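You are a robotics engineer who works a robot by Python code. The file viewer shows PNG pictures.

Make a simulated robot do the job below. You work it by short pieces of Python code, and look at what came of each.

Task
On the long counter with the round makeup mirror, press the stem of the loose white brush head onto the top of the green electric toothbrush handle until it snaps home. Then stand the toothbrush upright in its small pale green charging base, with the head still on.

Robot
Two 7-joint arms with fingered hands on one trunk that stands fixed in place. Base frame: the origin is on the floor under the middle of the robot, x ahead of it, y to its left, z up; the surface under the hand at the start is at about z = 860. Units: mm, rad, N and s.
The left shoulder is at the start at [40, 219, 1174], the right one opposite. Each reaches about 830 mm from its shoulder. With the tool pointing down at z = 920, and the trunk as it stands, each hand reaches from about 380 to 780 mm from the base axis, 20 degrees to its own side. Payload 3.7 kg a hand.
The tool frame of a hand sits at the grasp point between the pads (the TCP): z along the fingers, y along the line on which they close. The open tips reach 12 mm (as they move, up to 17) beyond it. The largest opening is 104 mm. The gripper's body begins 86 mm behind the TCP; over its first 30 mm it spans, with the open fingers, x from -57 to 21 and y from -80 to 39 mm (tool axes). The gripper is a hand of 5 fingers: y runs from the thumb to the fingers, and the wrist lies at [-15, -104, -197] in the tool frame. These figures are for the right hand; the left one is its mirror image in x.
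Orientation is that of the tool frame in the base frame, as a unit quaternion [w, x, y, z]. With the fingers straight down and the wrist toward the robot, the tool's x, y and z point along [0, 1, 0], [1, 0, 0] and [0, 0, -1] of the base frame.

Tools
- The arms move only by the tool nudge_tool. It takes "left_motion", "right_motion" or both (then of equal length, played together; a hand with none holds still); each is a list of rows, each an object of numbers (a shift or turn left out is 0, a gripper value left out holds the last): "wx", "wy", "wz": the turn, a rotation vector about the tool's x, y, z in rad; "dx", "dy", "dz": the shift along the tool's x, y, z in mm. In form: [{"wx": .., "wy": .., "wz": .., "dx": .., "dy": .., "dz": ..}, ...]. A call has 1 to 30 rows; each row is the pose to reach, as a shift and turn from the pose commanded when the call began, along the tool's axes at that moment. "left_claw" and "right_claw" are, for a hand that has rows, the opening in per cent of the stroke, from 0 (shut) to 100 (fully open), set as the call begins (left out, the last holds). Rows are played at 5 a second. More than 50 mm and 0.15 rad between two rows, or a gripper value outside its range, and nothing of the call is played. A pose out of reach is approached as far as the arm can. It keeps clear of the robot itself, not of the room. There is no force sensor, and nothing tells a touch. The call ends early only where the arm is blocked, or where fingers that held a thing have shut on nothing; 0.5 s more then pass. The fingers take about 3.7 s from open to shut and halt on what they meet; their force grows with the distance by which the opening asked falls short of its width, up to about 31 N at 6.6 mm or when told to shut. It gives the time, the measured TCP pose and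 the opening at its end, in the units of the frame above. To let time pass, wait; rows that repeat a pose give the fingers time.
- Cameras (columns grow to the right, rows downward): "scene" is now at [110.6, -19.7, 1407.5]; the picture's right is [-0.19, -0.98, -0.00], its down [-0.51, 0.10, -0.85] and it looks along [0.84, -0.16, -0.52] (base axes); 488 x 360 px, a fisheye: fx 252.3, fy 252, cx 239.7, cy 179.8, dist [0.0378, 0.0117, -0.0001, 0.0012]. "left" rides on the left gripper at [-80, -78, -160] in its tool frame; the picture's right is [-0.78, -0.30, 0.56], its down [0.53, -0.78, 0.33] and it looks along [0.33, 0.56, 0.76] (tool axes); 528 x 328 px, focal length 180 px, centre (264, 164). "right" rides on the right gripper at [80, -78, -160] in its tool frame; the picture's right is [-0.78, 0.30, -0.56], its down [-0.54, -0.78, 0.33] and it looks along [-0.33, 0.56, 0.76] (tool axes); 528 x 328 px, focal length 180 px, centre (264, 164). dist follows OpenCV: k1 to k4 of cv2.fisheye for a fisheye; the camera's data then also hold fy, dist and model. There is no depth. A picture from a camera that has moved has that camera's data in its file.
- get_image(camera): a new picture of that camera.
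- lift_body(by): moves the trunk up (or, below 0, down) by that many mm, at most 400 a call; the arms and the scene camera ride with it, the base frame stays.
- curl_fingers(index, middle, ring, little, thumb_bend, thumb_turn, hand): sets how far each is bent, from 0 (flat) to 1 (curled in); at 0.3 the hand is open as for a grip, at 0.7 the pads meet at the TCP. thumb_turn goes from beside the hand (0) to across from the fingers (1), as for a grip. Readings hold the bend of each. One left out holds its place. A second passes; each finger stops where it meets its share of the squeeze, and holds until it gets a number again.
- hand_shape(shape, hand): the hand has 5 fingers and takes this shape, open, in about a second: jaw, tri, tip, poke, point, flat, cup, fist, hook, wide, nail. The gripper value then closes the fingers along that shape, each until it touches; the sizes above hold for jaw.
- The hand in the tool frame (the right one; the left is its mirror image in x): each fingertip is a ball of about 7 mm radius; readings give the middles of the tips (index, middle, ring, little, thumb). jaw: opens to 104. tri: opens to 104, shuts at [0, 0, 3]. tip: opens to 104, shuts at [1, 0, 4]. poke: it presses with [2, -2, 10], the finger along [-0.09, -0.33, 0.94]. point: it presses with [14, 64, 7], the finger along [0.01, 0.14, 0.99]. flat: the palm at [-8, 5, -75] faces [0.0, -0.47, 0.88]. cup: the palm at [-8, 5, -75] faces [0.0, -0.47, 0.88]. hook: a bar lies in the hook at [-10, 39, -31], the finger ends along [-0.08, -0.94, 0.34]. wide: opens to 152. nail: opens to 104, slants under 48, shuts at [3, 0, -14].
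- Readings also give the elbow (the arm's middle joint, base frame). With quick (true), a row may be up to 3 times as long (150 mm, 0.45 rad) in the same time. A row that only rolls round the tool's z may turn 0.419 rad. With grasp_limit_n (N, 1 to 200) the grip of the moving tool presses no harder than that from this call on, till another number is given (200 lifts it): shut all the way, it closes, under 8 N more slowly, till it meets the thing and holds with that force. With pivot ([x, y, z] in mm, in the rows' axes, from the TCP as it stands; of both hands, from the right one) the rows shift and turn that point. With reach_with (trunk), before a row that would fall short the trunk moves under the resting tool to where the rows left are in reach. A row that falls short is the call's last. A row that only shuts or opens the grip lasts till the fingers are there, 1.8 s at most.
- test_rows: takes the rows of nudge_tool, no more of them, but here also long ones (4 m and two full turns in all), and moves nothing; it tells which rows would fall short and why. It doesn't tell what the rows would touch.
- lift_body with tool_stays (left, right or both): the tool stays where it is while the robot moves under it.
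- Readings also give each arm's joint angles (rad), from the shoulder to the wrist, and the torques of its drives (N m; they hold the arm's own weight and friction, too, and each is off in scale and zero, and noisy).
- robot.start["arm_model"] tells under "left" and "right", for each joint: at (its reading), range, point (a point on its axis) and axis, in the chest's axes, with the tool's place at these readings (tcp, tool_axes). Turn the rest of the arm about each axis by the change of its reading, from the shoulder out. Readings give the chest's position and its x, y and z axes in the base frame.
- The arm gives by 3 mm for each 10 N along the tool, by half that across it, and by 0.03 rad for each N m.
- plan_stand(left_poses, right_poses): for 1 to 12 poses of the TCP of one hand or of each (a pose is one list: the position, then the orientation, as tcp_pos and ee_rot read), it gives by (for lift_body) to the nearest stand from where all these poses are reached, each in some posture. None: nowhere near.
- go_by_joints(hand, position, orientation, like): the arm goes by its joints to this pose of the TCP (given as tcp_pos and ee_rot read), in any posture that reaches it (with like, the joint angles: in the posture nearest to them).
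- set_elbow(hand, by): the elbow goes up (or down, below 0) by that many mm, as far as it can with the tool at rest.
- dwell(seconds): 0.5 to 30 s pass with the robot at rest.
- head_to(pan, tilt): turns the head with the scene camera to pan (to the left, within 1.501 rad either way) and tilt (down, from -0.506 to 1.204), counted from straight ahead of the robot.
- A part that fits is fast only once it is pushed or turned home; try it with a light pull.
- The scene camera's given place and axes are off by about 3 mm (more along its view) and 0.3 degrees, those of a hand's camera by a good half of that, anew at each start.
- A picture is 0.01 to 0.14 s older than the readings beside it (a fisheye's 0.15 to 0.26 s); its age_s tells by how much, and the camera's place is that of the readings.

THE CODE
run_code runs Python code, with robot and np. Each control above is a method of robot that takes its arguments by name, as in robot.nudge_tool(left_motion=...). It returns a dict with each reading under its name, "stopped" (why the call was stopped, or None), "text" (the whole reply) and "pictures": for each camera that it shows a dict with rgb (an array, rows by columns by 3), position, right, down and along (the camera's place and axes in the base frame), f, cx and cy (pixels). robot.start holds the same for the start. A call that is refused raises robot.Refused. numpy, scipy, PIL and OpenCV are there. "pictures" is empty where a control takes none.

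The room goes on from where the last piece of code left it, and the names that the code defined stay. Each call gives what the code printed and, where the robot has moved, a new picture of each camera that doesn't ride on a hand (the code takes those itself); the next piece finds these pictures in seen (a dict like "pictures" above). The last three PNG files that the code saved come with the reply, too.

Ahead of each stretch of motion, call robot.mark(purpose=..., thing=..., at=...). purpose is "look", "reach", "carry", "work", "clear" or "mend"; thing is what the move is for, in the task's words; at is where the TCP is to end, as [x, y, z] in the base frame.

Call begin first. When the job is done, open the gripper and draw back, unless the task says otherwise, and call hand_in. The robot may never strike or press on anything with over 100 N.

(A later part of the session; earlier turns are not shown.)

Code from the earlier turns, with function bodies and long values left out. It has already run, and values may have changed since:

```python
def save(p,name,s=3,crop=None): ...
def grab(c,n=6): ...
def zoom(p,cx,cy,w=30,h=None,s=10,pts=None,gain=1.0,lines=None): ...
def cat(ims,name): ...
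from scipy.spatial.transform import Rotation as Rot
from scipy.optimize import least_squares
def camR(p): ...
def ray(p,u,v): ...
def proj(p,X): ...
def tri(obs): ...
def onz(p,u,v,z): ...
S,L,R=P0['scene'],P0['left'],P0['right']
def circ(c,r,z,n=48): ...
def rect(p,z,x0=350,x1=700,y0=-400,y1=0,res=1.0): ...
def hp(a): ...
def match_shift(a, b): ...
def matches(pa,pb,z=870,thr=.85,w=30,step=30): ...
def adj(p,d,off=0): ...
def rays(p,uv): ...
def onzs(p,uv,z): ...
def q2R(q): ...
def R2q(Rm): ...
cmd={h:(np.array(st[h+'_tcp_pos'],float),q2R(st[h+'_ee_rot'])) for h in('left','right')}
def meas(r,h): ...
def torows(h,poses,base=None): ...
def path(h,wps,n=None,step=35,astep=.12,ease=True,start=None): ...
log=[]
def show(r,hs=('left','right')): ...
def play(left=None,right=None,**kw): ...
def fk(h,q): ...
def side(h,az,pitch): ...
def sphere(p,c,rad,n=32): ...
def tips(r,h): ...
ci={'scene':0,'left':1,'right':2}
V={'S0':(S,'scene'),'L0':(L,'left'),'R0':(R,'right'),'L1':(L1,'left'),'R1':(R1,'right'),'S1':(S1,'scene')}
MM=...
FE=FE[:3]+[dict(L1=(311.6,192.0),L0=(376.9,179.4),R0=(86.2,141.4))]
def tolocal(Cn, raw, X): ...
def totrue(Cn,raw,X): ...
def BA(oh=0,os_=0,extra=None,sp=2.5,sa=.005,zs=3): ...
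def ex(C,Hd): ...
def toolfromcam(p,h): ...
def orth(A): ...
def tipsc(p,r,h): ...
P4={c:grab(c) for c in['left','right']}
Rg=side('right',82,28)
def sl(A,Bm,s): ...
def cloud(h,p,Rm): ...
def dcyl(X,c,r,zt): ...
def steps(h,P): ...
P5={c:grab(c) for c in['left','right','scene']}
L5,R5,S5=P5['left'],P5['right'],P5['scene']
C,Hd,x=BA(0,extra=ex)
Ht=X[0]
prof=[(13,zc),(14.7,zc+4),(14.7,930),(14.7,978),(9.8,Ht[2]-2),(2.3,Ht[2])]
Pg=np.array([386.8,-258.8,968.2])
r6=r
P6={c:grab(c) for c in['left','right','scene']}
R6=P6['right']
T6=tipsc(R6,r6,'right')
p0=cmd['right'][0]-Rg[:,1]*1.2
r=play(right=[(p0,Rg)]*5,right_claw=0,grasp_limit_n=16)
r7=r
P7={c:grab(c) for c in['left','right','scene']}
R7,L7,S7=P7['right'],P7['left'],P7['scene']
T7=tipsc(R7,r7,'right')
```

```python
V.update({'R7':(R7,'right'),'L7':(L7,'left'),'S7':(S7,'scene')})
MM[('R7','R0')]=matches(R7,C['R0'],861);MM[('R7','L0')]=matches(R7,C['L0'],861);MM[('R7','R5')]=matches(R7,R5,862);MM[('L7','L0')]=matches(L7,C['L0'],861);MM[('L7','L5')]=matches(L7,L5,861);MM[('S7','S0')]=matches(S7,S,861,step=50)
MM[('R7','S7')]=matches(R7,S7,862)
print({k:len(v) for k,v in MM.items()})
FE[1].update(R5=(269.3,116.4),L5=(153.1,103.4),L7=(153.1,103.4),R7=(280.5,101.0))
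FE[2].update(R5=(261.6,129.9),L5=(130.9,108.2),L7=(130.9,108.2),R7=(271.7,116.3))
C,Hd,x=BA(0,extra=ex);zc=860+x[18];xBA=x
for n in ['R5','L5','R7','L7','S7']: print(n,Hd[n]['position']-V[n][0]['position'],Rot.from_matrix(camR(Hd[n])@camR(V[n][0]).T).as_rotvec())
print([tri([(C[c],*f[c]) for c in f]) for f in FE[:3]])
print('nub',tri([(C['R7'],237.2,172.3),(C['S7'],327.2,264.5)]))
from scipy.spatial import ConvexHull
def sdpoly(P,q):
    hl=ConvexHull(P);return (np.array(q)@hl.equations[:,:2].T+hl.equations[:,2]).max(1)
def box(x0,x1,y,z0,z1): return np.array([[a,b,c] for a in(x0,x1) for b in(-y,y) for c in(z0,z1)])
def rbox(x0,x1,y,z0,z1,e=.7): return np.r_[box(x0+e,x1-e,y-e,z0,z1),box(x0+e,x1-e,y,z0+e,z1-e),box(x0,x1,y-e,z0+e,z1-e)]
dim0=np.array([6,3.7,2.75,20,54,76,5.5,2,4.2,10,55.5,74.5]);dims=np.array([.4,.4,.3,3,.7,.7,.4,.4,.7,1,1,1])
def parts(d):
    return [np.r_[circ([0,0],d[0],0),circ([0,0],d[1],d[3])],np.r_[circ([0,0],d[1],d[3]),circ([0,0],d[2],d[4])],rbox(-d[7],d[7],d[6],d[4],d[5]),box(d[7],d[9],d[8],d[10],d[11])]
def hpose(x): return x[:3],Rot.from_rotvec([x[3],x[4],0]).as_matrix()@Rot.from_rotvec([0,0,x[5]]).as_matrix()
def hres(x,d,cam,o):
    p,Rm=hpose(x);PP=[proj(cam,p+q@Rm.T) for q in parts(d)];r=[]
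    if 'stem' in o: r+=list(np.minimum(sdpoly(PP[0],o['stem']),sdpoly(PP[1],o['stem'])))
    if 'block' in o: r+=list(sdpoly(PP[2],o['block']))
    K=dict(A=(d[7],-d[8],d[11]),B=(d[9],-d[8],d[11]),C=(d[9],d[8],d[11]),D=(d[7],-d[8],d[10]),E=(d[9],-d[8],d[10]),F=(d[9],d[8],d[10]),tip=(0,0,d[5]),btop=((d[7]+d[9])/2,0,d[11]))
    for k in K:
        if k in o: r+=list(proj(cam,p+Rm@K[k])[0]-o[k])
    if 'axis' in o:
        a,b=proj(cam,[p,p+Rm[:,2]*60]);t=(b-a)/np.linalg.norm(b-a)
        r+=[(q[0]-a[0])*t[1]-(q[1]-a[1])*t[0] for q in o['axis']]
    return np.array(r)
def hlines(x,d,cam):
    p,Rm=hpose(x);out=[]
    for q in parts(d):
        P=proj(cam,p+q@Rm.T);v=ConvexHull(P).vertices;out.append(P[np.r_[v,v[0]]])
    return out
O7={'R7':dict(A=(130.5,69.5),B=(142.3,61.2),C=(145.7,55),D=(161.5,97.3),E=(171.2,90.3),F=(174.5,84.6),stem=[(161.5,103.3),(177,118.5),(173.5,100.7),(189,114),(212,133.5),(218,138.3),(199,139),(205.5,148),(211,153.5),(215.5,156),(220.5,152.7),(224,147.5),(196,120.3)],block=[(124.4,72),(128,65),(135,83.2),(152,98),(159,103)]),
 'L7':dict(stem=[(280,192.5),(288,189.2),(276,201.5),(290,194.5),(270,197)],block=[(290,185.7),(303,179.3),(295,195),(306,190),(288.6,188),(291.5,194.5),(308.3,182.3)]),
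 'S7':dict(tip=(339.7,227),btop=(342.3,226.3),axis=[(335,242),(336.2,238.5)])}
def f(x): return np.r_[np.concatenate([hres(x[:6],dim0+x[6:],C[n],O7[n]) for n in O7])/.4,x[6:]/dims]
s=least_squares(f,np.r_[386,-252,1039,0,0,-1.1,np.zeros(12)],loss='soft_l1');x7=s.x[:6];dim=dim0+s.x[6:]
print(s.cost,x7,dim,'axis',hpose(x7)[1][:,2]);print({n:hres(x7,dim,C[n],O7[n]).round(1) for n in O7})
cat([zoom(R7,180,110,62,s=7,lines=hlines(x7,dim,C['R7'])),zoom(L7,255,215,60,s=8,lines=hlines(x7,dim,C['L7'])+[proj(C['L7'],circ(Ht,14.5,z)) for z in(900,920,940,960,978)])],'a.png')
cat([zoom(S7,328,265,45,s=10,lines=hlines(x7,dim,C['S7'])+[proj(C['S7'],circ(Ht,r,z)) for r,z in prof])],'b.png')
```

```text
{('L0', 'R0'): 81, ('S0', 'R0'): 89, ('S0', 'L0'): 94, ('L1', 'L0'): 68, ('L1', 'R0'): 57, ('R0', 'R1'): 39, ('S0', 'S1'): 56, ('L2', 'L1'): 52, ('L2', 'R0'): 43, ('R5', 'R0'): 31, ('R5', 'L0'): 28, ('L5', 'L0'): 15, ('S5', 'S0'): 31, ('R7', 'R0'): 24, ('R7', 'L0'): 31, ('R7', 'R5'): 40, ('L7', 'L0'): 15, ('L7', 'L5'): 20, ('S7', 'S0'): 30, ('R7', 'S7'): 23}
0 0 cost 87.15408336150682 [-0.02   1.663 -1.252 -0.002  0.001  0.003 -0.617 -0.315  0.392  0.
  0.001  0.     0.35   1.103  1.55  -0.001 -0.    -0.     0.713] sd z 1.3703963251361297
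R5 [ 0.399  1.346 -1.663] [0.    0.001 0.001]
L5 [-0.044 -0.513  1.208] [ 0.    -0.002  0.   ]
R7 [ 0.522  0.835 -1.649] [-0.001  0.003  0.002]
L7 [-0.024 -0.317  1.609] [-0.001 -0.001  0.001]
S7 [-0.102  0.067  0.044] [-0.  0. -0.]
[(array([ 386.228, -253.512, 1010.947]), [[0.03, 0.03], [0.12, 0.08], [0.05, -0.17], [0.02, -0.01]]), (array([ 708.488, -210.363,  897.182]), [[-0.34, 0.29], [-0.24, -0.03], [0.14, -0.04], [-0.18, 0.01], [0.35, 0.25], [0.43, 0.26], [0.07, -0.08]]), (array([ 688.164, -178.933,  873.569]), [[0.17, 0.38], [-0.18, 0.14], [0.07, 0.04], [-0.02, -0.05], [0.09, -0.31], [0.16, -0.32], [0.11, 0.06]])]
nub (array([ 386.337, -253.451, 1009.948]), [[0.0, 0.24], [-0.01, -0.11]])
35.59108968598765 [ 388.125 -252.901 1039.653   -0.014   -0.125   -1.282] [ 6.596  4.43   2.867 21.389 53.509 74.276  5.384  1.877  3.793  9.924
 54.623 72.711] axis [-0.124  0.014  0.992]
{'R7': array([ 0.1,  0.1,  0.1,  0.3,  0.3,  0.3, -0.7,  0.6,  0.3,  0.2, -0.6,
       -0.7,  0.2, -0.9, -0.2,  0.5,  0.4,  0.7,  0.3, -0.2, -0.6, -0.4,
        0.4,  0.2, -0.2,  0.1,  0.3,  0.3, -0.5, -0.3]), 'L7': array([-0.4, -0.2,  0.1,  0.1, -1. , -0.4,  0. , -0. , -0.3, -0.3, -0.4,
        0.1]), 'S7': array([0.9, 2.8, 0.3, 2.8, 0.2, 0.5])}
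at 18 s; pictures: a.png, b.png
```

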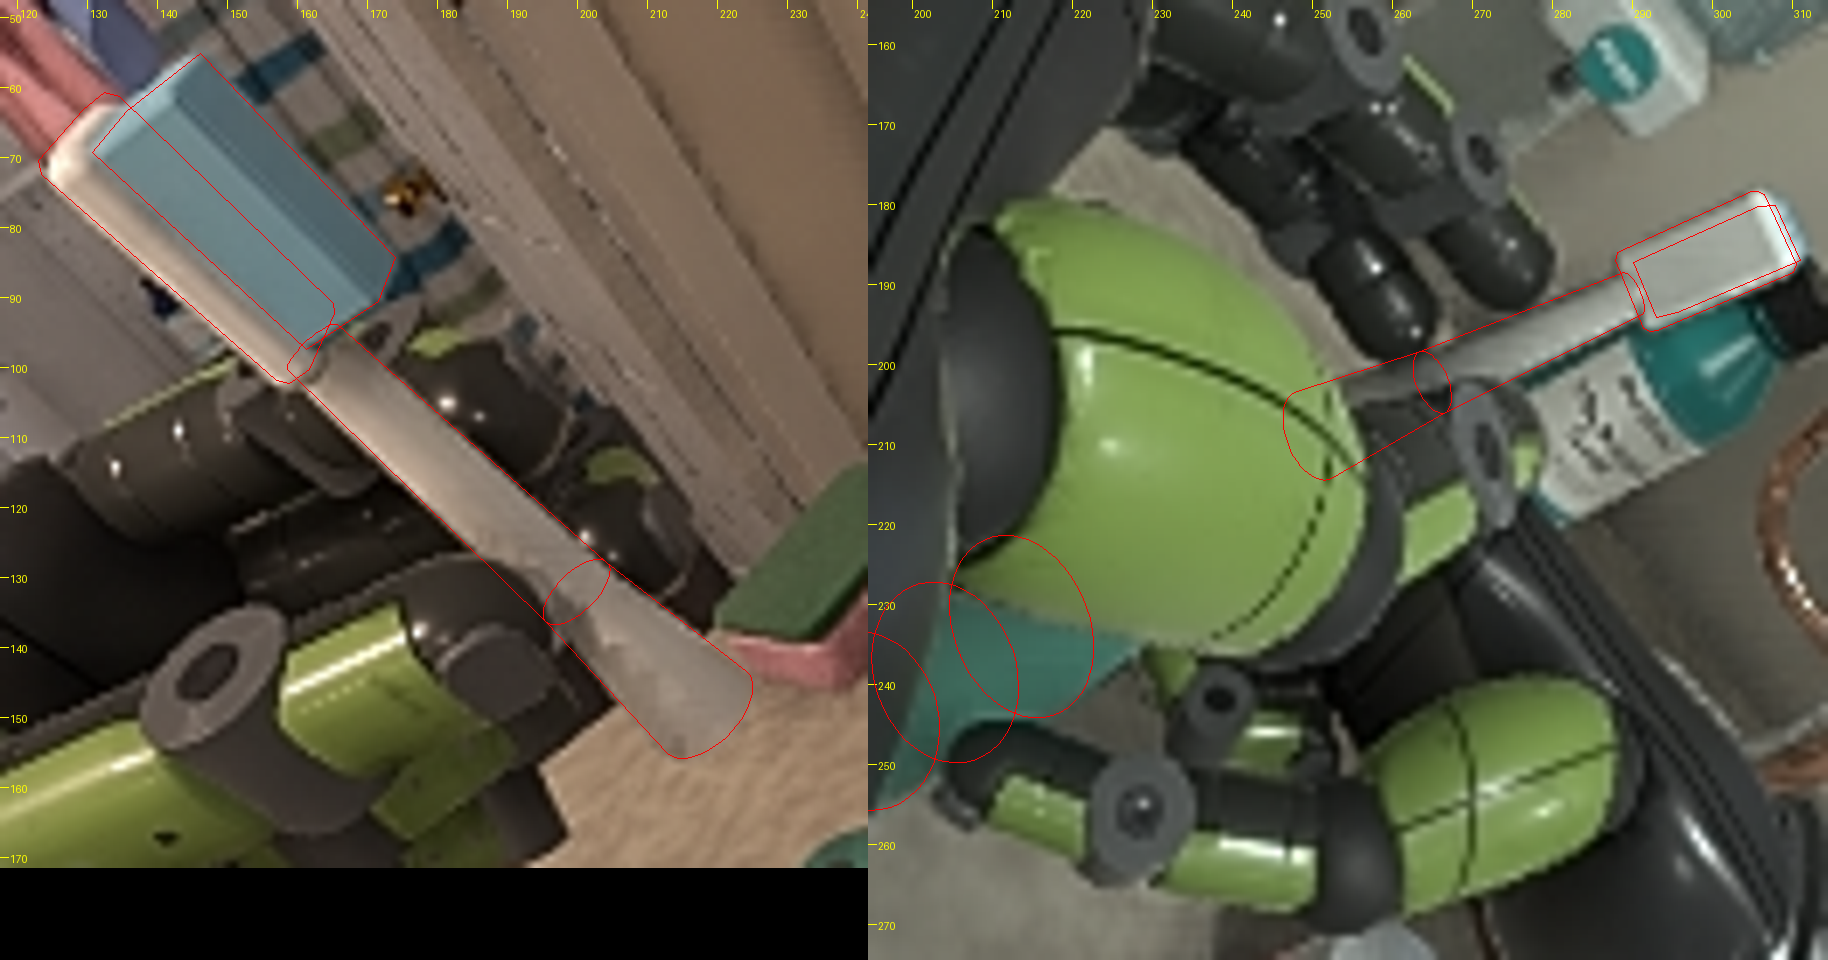

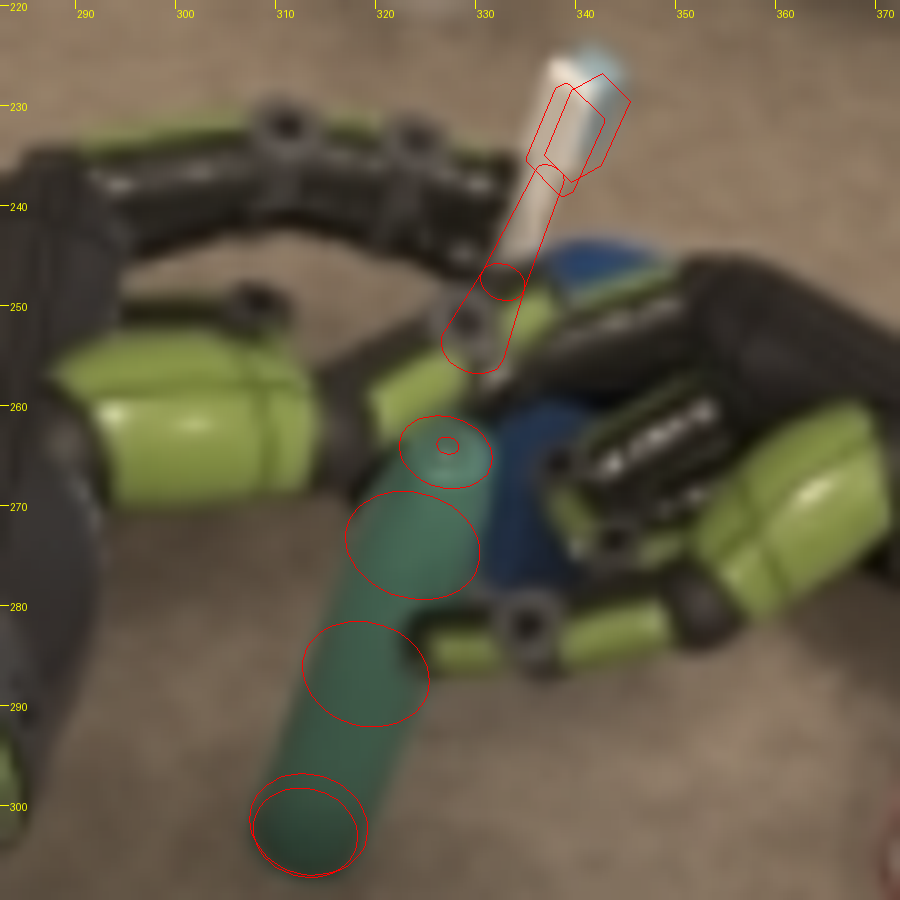

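```python
P8={c:grab(c,3) for c in['scene','left','right']}
print([P8[c]['age_s'] for c in P8],[P7[c]['age_s'] for c in P8])
rr=robot.get_image(camera='left');print({k:v for k,v in rr.items() if k!='pictures'})
cat([zoom(p['scene'],334,246,24,s=9,gain=1.2) for p in(P5,P6,P7,P8)],'a.png')
cat([zoom(p['right'],180,110,62,s=5) for p in(P6,P7,P8)],'b.png')
cat([zoom(p['left'],284,192,32,26,s=7,gain=1.2) for p in(P4,P6,P7,P8)],'c.png')
```

```text
[0.219, 0.044, 0.039] [0.219, 0.044, 0.039]
{'stopped': None, 'text': 'taken', 'taken': ''}
at 18 s; pictures: a.png, b.png, c.png
```

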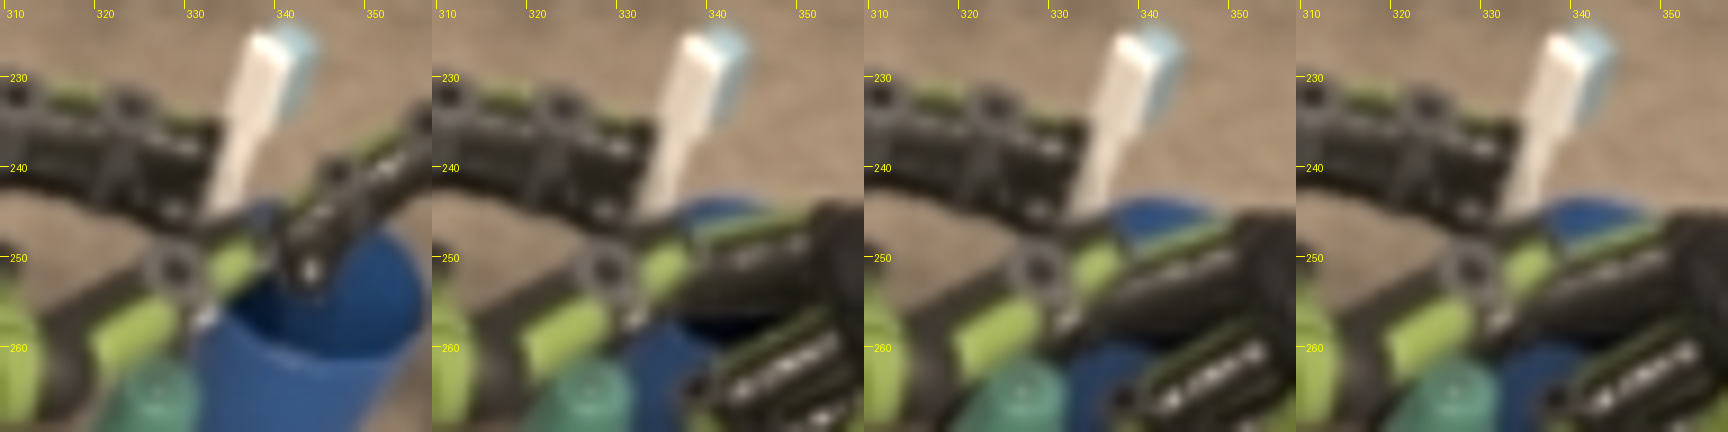

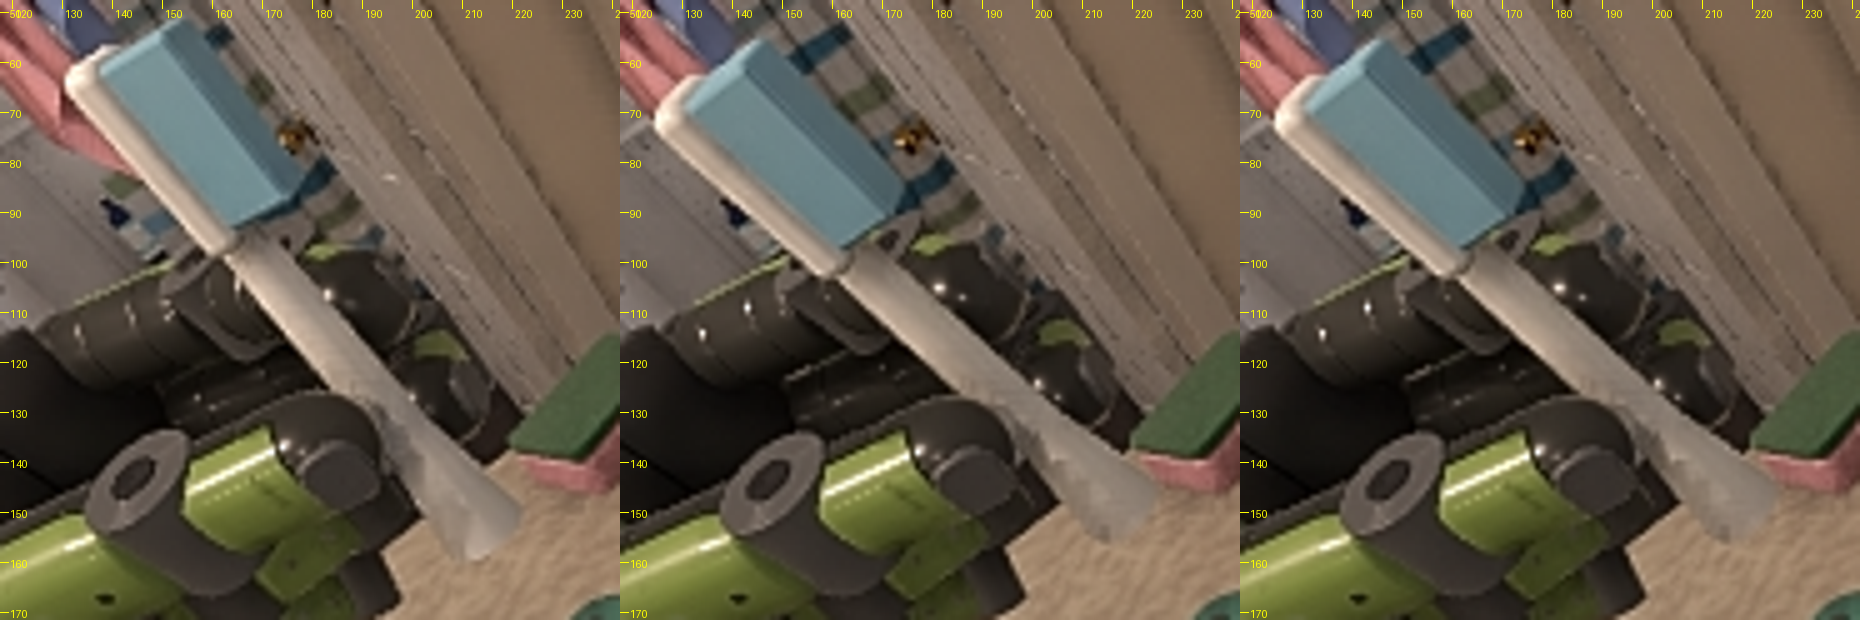

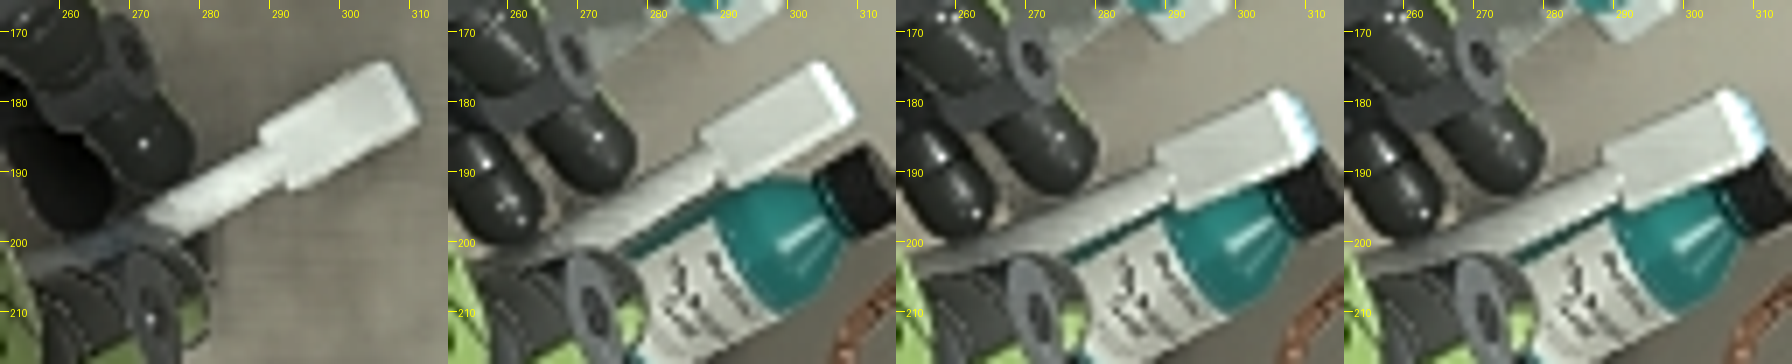

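```python
for r in log: print(r['time_s'],r['left_finger_gap'],r['left_bend'],[r['left_fingertips'][i] for i in(0,1,4)],r['left_joint torques'][4:])
print(r7['text'])
L6=P6['left']
cat([zoom(R6,152,78,40,s=12,gain=1.1),zoom(R6,212,148,34,s=14,gain=1.3)],'a.png')
cat([zoom(L6,284,192,32,26,s=18,gain=1.0)],'b.png')
```

```text
4.3 26.7 [0.6, 0.6, 0.95, 0.96, 0.59, 1.0] [[-8.7, 20.0, 3.7], [8.5, 19.5, 4.1], [-0.2, -21.3, 3.1]] [-0.51, 0.63, 0.07]
5.8 18.3 [0.63, 0.63, 0.95, 0.96, 0.63, 1.0] [[-8.3, 16.1, 4.2], [9.0, 15.3, 3.9], [-0.1, -16.8, 3.6]] [-0.47, 0.62, 0.07]
7.7 6.3 [0.66, 0.67, 1.0, 1.0, 0.68, 1.0] [[-8.0, 11.2, 4.7], [8.6, 12.6, 3.9], [0.2, -11.8, 3.1]] [-0.39, 0.48, 0.02]
9.4 5.7 [0.67, 0.68, 1.0, 1.0, 0.68, 1.0] [[-8.2, 10.6, 3.6], [7.4, 10.4, 3.1], [-1.3, -10.7, 3.0]] [-0.35, 0.72, 0.02]
14.9 6.5 [0.67, 0.68, 1.0, 1.0, 0.68, 1.0] [[-7.1, 11.6, 3.7], [11.0, 10.5, 2.9], [1.2, -10.9, 3.2]] [-0.46, 1.16, -0.03]
16.4 6.4 [0.67, 0.68, 1.0, 1.0, 0.68, 1.0] [[-7.1, 11.6, 3.7], [11.0, 10.5, 2.9], [1.2, -10.9, 3.2]] [-0.43, 1.21, 0.01]
17.9 4.9 [0.68, 0.66, 1.0, 1.0, 0.68, 1.0] [[-9.2, 9.2, 3.5], [10.2, 12.3, 3.9], [2.1, -11.0, 3.5]] [-0.51, 1.19, -0.04]
time_s: 17.9
left_tcp_pos: [384.2, -247.1, 1068.0]
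left_ee_rot: [-0.5, -0.5, -0.5, 0.5]
left_finger_gap: 4.9
left_shape: tri
left_bend: [0.68, 0.66, 1.0, 1.0, 0.68, 1.0]
left_fingertips: [[-9.2, 9.2, 3.5], [10.2, 12.3, 3.9], [25.1, -3.5, -64.6], [37.1, -4.7, -71.2], [2.1, -11.0, 3.5]]
left_joint angles: [0.524, -0.024, -1.058, 1.941, -0.105, -0.696, 2.093]
left_joint torques: [9.55, -5.89, 3.27, 5.39, -0.51, 1.19, -0.04]
left_elbow: [206.6, 192.3, 906.4]
right_tcp_pos: [386.7, -258.2, 969.0]
right_ee_rot: [-0.336, 0.645, 0.564, 0.391]
right_finger_gap: 21.2
right_shape: tri
right_bend: [0.62, 0.62, 0.97, 0.99, 0.62, 1.0]
right_fingertips: [[9.6, 18.1, 3.4], [-8.3, 18.8, 4.1], [-25.4, -7.2, -58.7], [-36.0, -6.6, -65.4], [0.4, -17.7, 4.0]]
right_joint angles: [2.096, 1.801, -2.482, 2.173, -0.85, 0.274, -3.018]
right_joint torques: [4.04, -5.84, 5.49, 2.75, 0.15, -0.87, -0.04]
right_elbow: [-3.0, -530.9, 1128.5]
right joints allow a turn about the tool's z of: [0.0, 0.0]
trunk travel left (down, up): [-410.0, 61.0]
chest position: [0.7, -2.5, 1173.4]
chest axes: [[1.0, 0.0, -0.0007], [0.0, 1.0, 0.0024], [0.0007, -0.0024, 1.0]]
head pan, tilt: [-0.188, 0.545]
at 18 s; pictures: a.png, b.png
```

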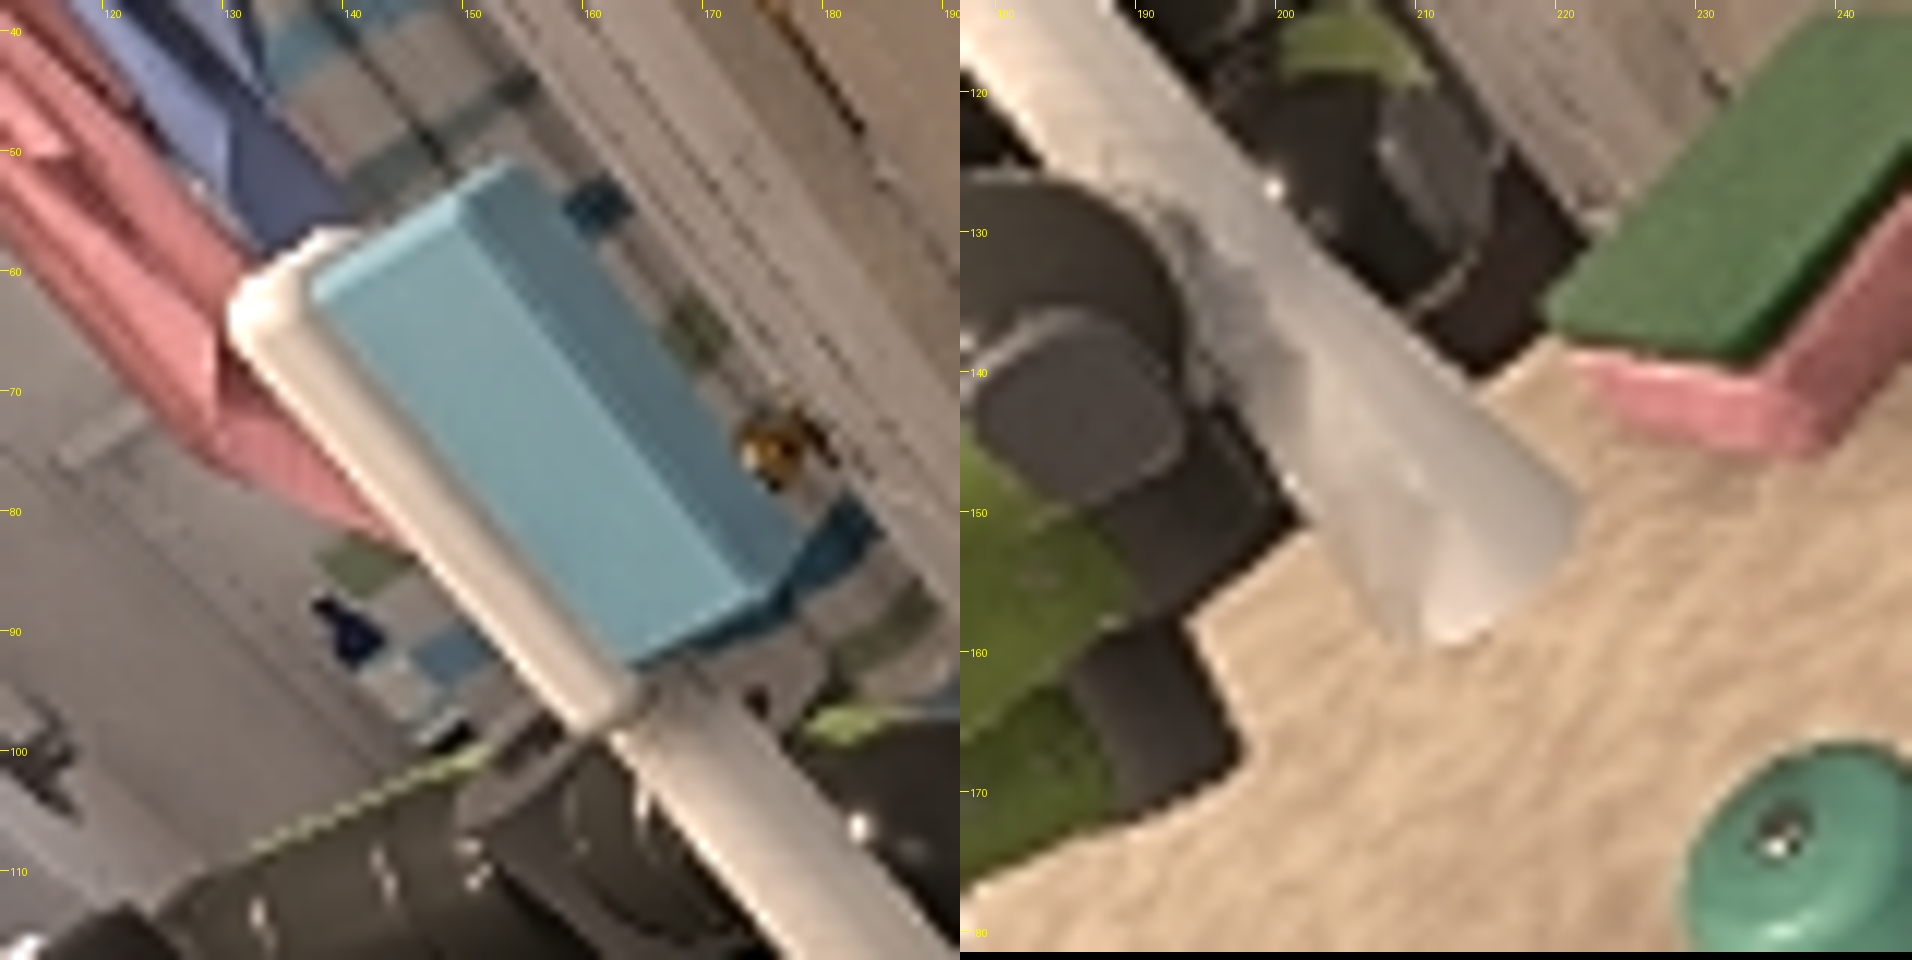

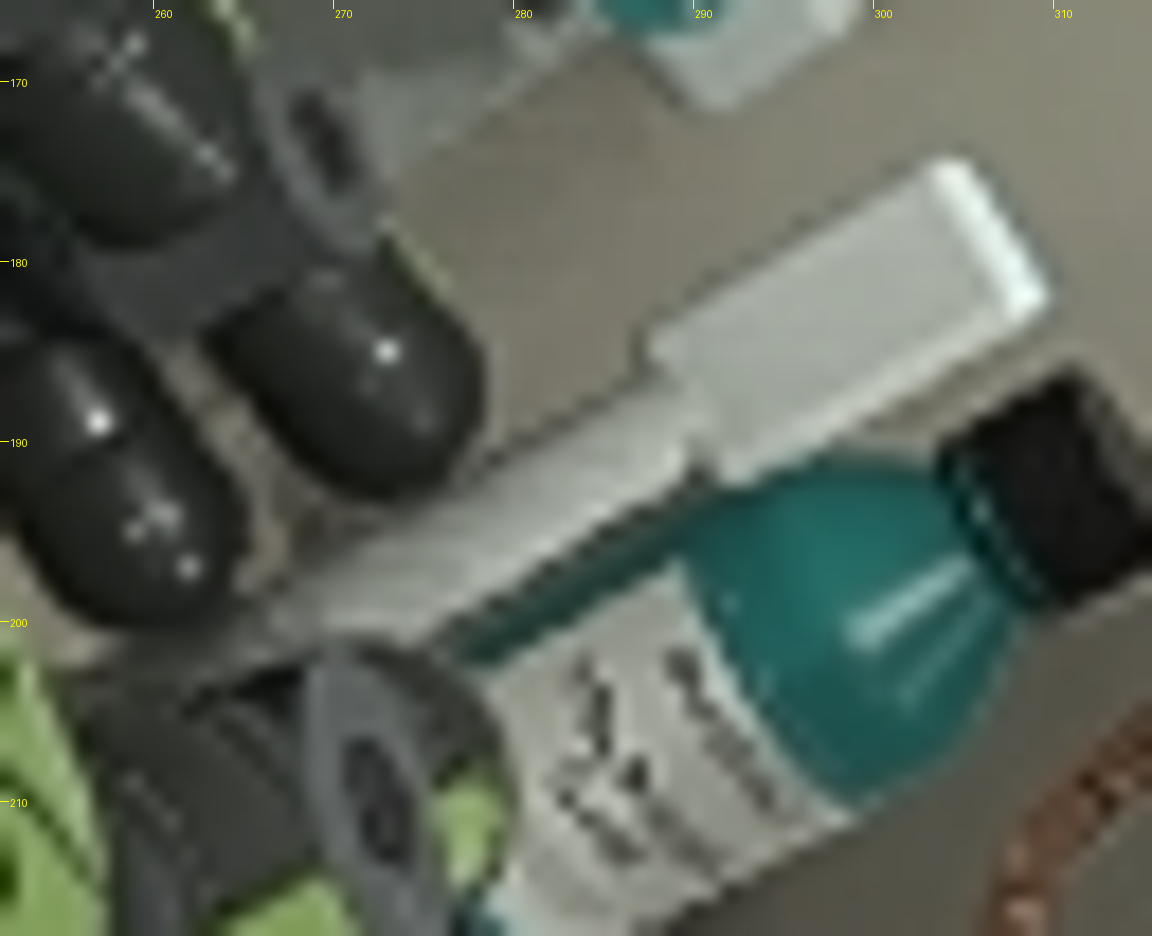

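```python
S6=P6['scene']
def reg(p,cam,refs,pts=(),sp=2.0,sa=.004,prior=None,step=30):
    # register one picture against already adjusted views, by the counter's texture and known points
    mount=xBA[6*ci[cam]:][:6];d0=np.zeros(6) if prior is None else prior
    q=adj(p,mount+d0);Xs=[];U=[]
    for n in refs:
        m=matches(C[n],q,zc,step=step)
        if m: Xs+=list(onzs(C[n],[a for a,b in m],zc));U+=[b for a,b in m]
    for X,uv in pts: Xs.append(X);U.append(uv)
    Xs=np.array(Xs);U=np.array(U);sg=np.array([sp]*3+[sa]*3)
    s=least_squares(lambda d:np.r_[((proj(adj(p,mount+d),Xs)-U)/.2).ravel(),(d-d0)/sg],d0,loss='soft_l1',x_scale=sg)
    print('reg',cam,len(Xs),s.x,round(s.cost,1));q=adj(p,mount+s.x);q['d']=s.x;return q
C['R6']=reg(R6,'right',['R7','R5']);C['L6']=reg(L6,'left',['L7','L5']);C['S6']=reg(S6,'scene',['S7'],sp=.7,sa=.001)
O6={'R6':dict(A=(137.5,62.3),B=(150,54.7),C=(153.7,50.3),D=(163.2,92.7),E=(174.2,86.7),F=(178,82.5),stem=[(162,99.3),(176,116.5),(174,97.5),(189.5,115),(196,121.5),(209,135.5),(214,140.5),(183,124.5),(197,143),(202,150.3),(207.5,157.8),(212,159.7),(217,156.7),(221.5,151)],block=[(130.4,64.5),(134,59),(142,78),(153,91.3),(159.7,98.5)]),
 'L6':dict(stem=[(280,190.8),(287,186.8),(276,200.7),(288,193.2)],block=[(290,182.9),(301,175.8),(294,191.6),(305,185.3),(287.6,185.2),(290.7,191),(307.3,177.5)]),
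 'S6':dict(tip=(339.7,227.2),btop=(342.3,226.5),axis=[(335,242),(336.2,238.5)])}
O7.pop('S7',None)
def f(x): return np.r_[np.concatenate([hres(x[:6],dim0+x[12:],C[n],O7[n]) for n in O7]+[hres(x[6:12],dim0+x[12:],C[n],O6[n]) for n in O6])/.4,x[12:]/dims]
s=least_squares(f,np.r_[x7,x7,np.zeros(12)],loss='soft_l1');x7=s.x[:6];x6=s.x[6:12];dim=dim0+s.x[12:]
print(s.cost,dim);print(x6,hpose(x6)[1][:,2]);print(x7,hpose(x7)[1][:,2]);print({n:hres(x6,dim,C[n],O6[n]).round(1) for n in O6})
print('nub6',tri([(C['R6'],236.2,172.8),(C['S6'],327.2,264.3)]), onz(C['R6'],236.2,172.8,1010.7),onz(C['R7'],237.2,172.3,1010.7))
cat([zoom(R6,195,125,70,s=6,lines=hlines(x6,dim,C['R6'])+[proj(C['R6'],circ(Ht,r,z)) for r,z in prof[3:]]),zoom(S6,328,265,45,s=10,lines=hlines(x6,dim,C['S6'])+[proj(C['S6'],circ(Ht,r,z)) for r,z in prof])],'b.png')
```

```text
reg right 84 [ 0.404  0.455  0.741 -0.003  0.001  0.   ] 4.0
reg left 34 [ 1.482 -0.419 -0.197  0.002  0.     0.001] 2.3
reg scene 94 [-0.057  0.067 -0.009 -0.     0.     0.   ] 1.4
34.44841557372858 [ 6.695  4.398  2.908 21.91  53.114 73.955  5.159  1.902  3.523 10.119
 54.476 72.348]
[ 384.496 -251.634 1039.863    0.034    0.004   -1.267] [ 0.004 -0.034  0.999]
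[ 388.029 -252.972 1039.977   -0.012   -0.126   -1.33 ] [-0.126  0.012  0.992]
{'R6': array([ 0.4,  0.2, -0.1, -0.1,  0.4,  0.2,  0.2, -0.2, -0.1,  0.1, -0.1,
        0.3, -0.2, -0.2, -0.6, -0.1, -0.3,  0.2,  0.9, -0.4, -0.4, -0.5,
       -0.3,  0.6,  0.8,  0.2,  0.2,  0.6,  0.1, -0.1, -0.2]), 'L6': array([-0.3, -0.1, -0. ,  0.2, -0.5,  0. , -0.3, -0.3, -0.2, -0.1,  0.7]), 'S6': array([ 0.5,  0.1, -0.2,  0.3, -0. ,  0. ])}
nub6 (array([ 386.428, -253.323, 1010.438]), [[0.0, 0.18], [-0.01, -0.08]]) [ 386.413 -253.491 1010.7  ] [ 385.952 -254.046 1010.7  ]
at 18 s; pictures: b.png
```

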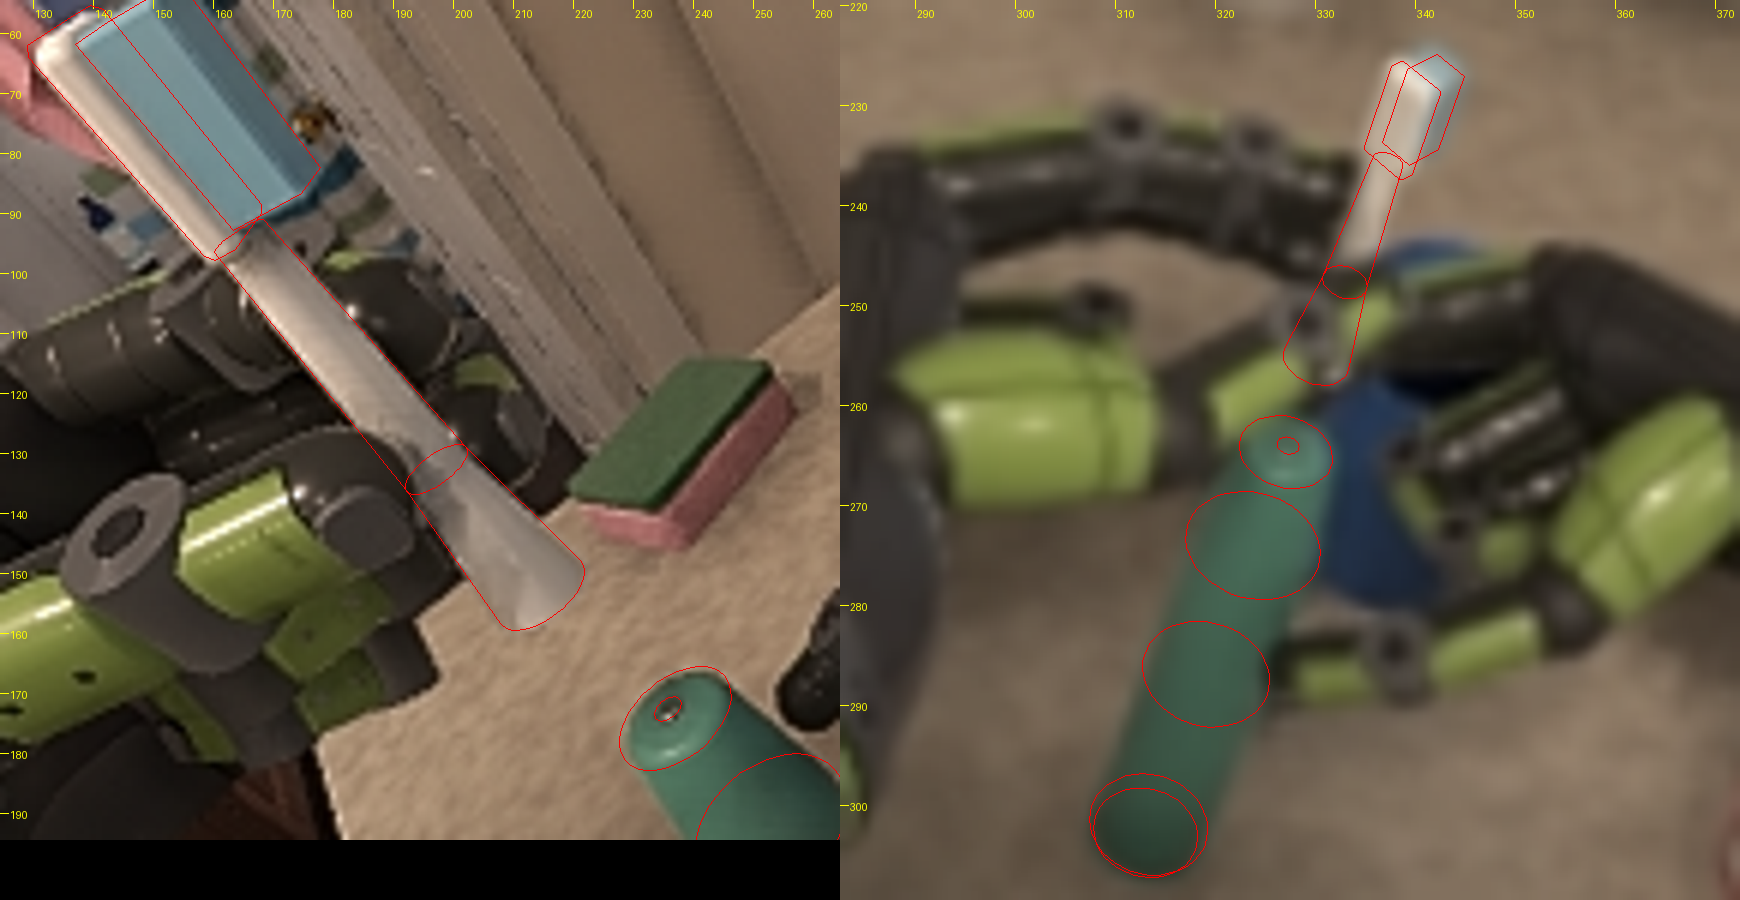

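```python
N=np.array([386.3,-253.6,1010.0])
def align(xh,target,axis=np.array([0,0,1.])):
    p,Rm=hpose(xh);a=Rm[:,2];w=np.cross(a,axis);dR=Rot.from_rotvec(w/np.linalg.norm(w)*np.arcsin(np.linalg.norm(w))).as_matrix()
    pc,Rc=cmd['left'];pt=pc+offL
    return target+dR@(pt-p)-offL,dR@Rc
offL=np.array([-1.5,0.5,3.0])
tg=align(x7,N+[0,0,6]);print(tg[0])
robot.mark(purpose='carry',thing='loose white brush head',at=(tg[0]-[0,0,6]).tolist())
r=play(left=path('left',[tg],n=6));r8=r
P8={c:grab(c,3) for c in['scene','left','right']}
R8,L8,S8=P8['right'],P8['left'],P8['scene']
C['R8']=reg(R8,'right',['R7','R5']);C['L8']=reg(L8,'left',['L7','L5']);C['S8']=reg(S8,'scene',['S7'],sp=.7,sa=.001)
xe=np.r_[N+[0,0,6],0,0,x7[5]]
cat([zoom(R8,205,140,60,s=8,gain=1.2,lines=hlines(xe,dim,C['R8'])+[proj(C['R8'],circ(N,2.3,N[2]))]),zoom(L8,280,194,36,30,s=12,lines=hlines(xe,dim,C['L8']))],'a.png')
cat([zoom(S8,328,265,45,s=10,lines=hlines(xe,dim,C['S8']))],'b.png')
```

```text
[ 388.444 -248.978 1042.237]
t 19.4 stopped None
left tcp [ 387.6 -246.7 1043.9] err [-0.8  2.3  1.7] [ 0.002 -0.004  0.004] gap 4.9 
  bend [0.69, 0.67, 1.0, 1.0, 0.68, 1.0] tips [[-9.9, 9.6, 4.4], [7.3, 12.4, 4.1], [25.1, -3.5, -64.6], [37.1, -4.7, -71.2], [1.0, -11.0, 3.6]] 
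  q [0.499, -0.024, -1.047, 1.925, -0.04, -0.742, 2.112] tau [9.51, -5.23, 3.19, 5.93, -0.34, 1.14, -0.08] elbow [200.1, 195.1, 901.2]
reg right 80 [ 0.238  0.685  1.648 -0.004 -0.001 -0.   ] 7.0
reg left 30 [ 0.699 -0.615 -0.455  0.001  0.002  0.002] 2.2
reg scene 94 [ 0.099 -0.019  0.063 -0.     0.     0.   ] 1.8
at 19 s; pictures: scene, a.png, b.png
```

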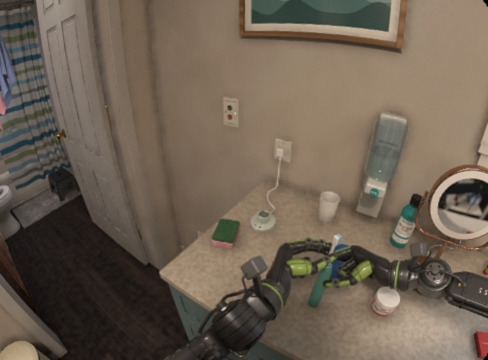

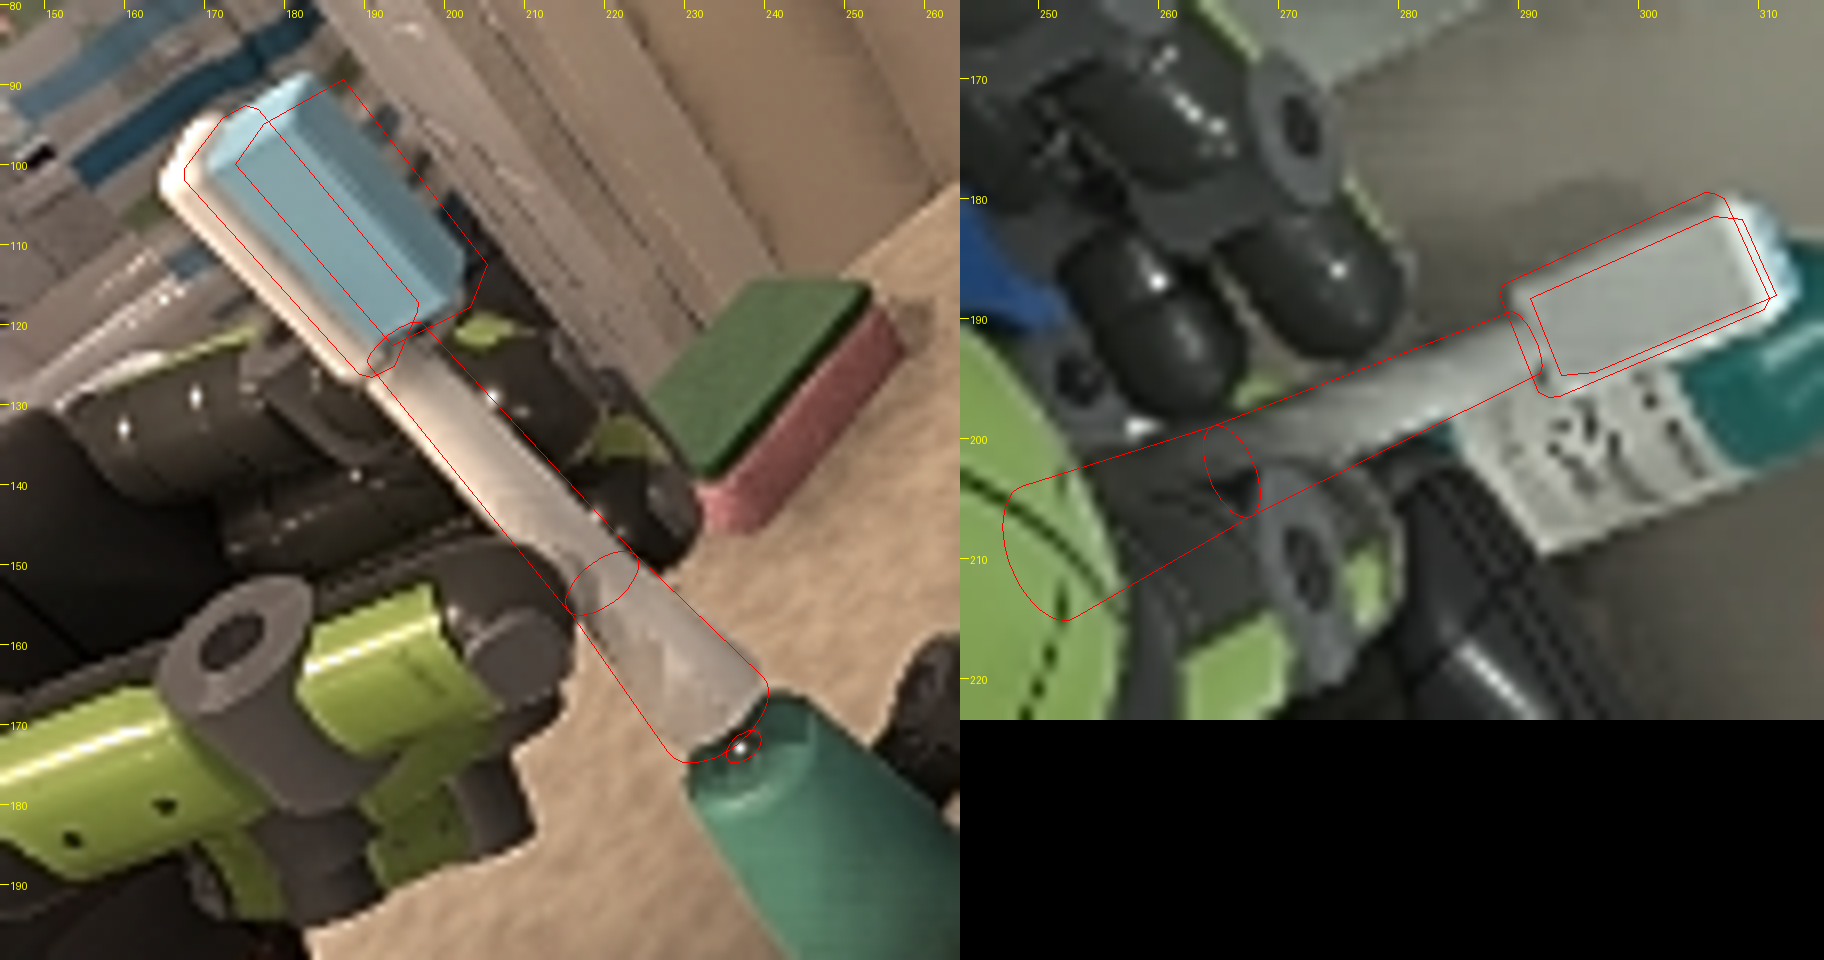

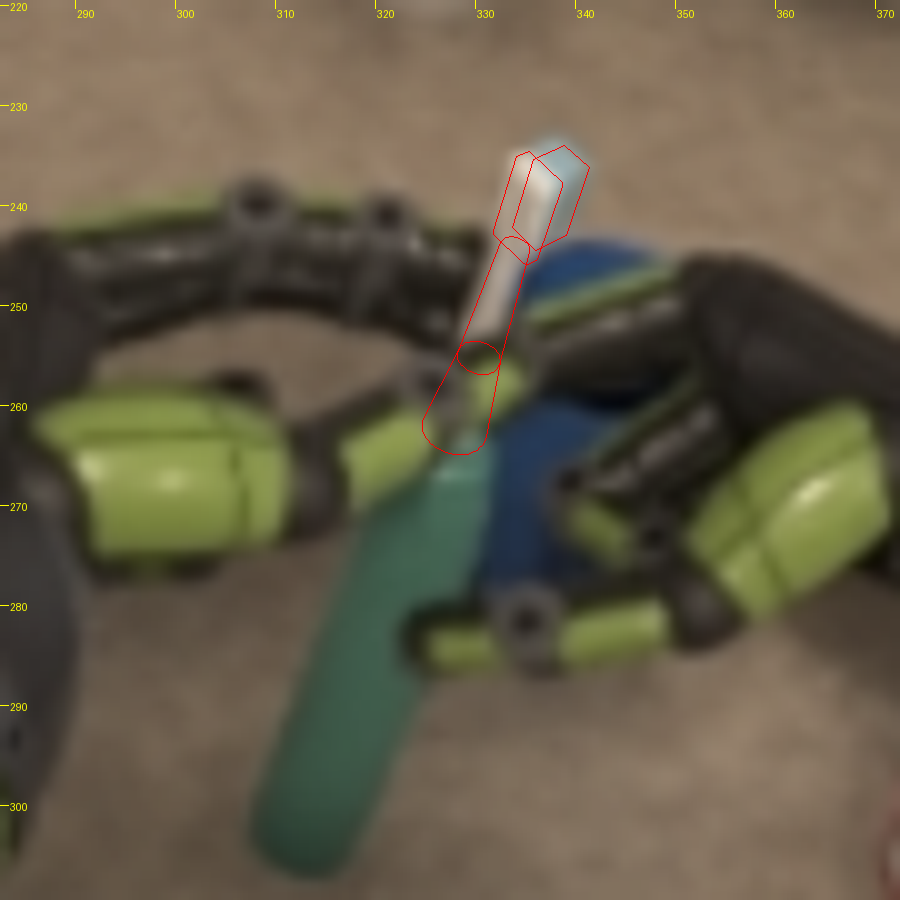

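```python
cat([zoom(R8,185,110,30,s=16,gain=1.1),zoom(R8,228,160,30,s=16,gain=1.3)],'a.png')
cat([zoom(L8,284,192,32,26,s=18,gain=1.0),zoom(S8,334,246,20,s=16,gain=1.2)],'b.png')
```

```text
at 19 s; pictures: a.png, b.png
```

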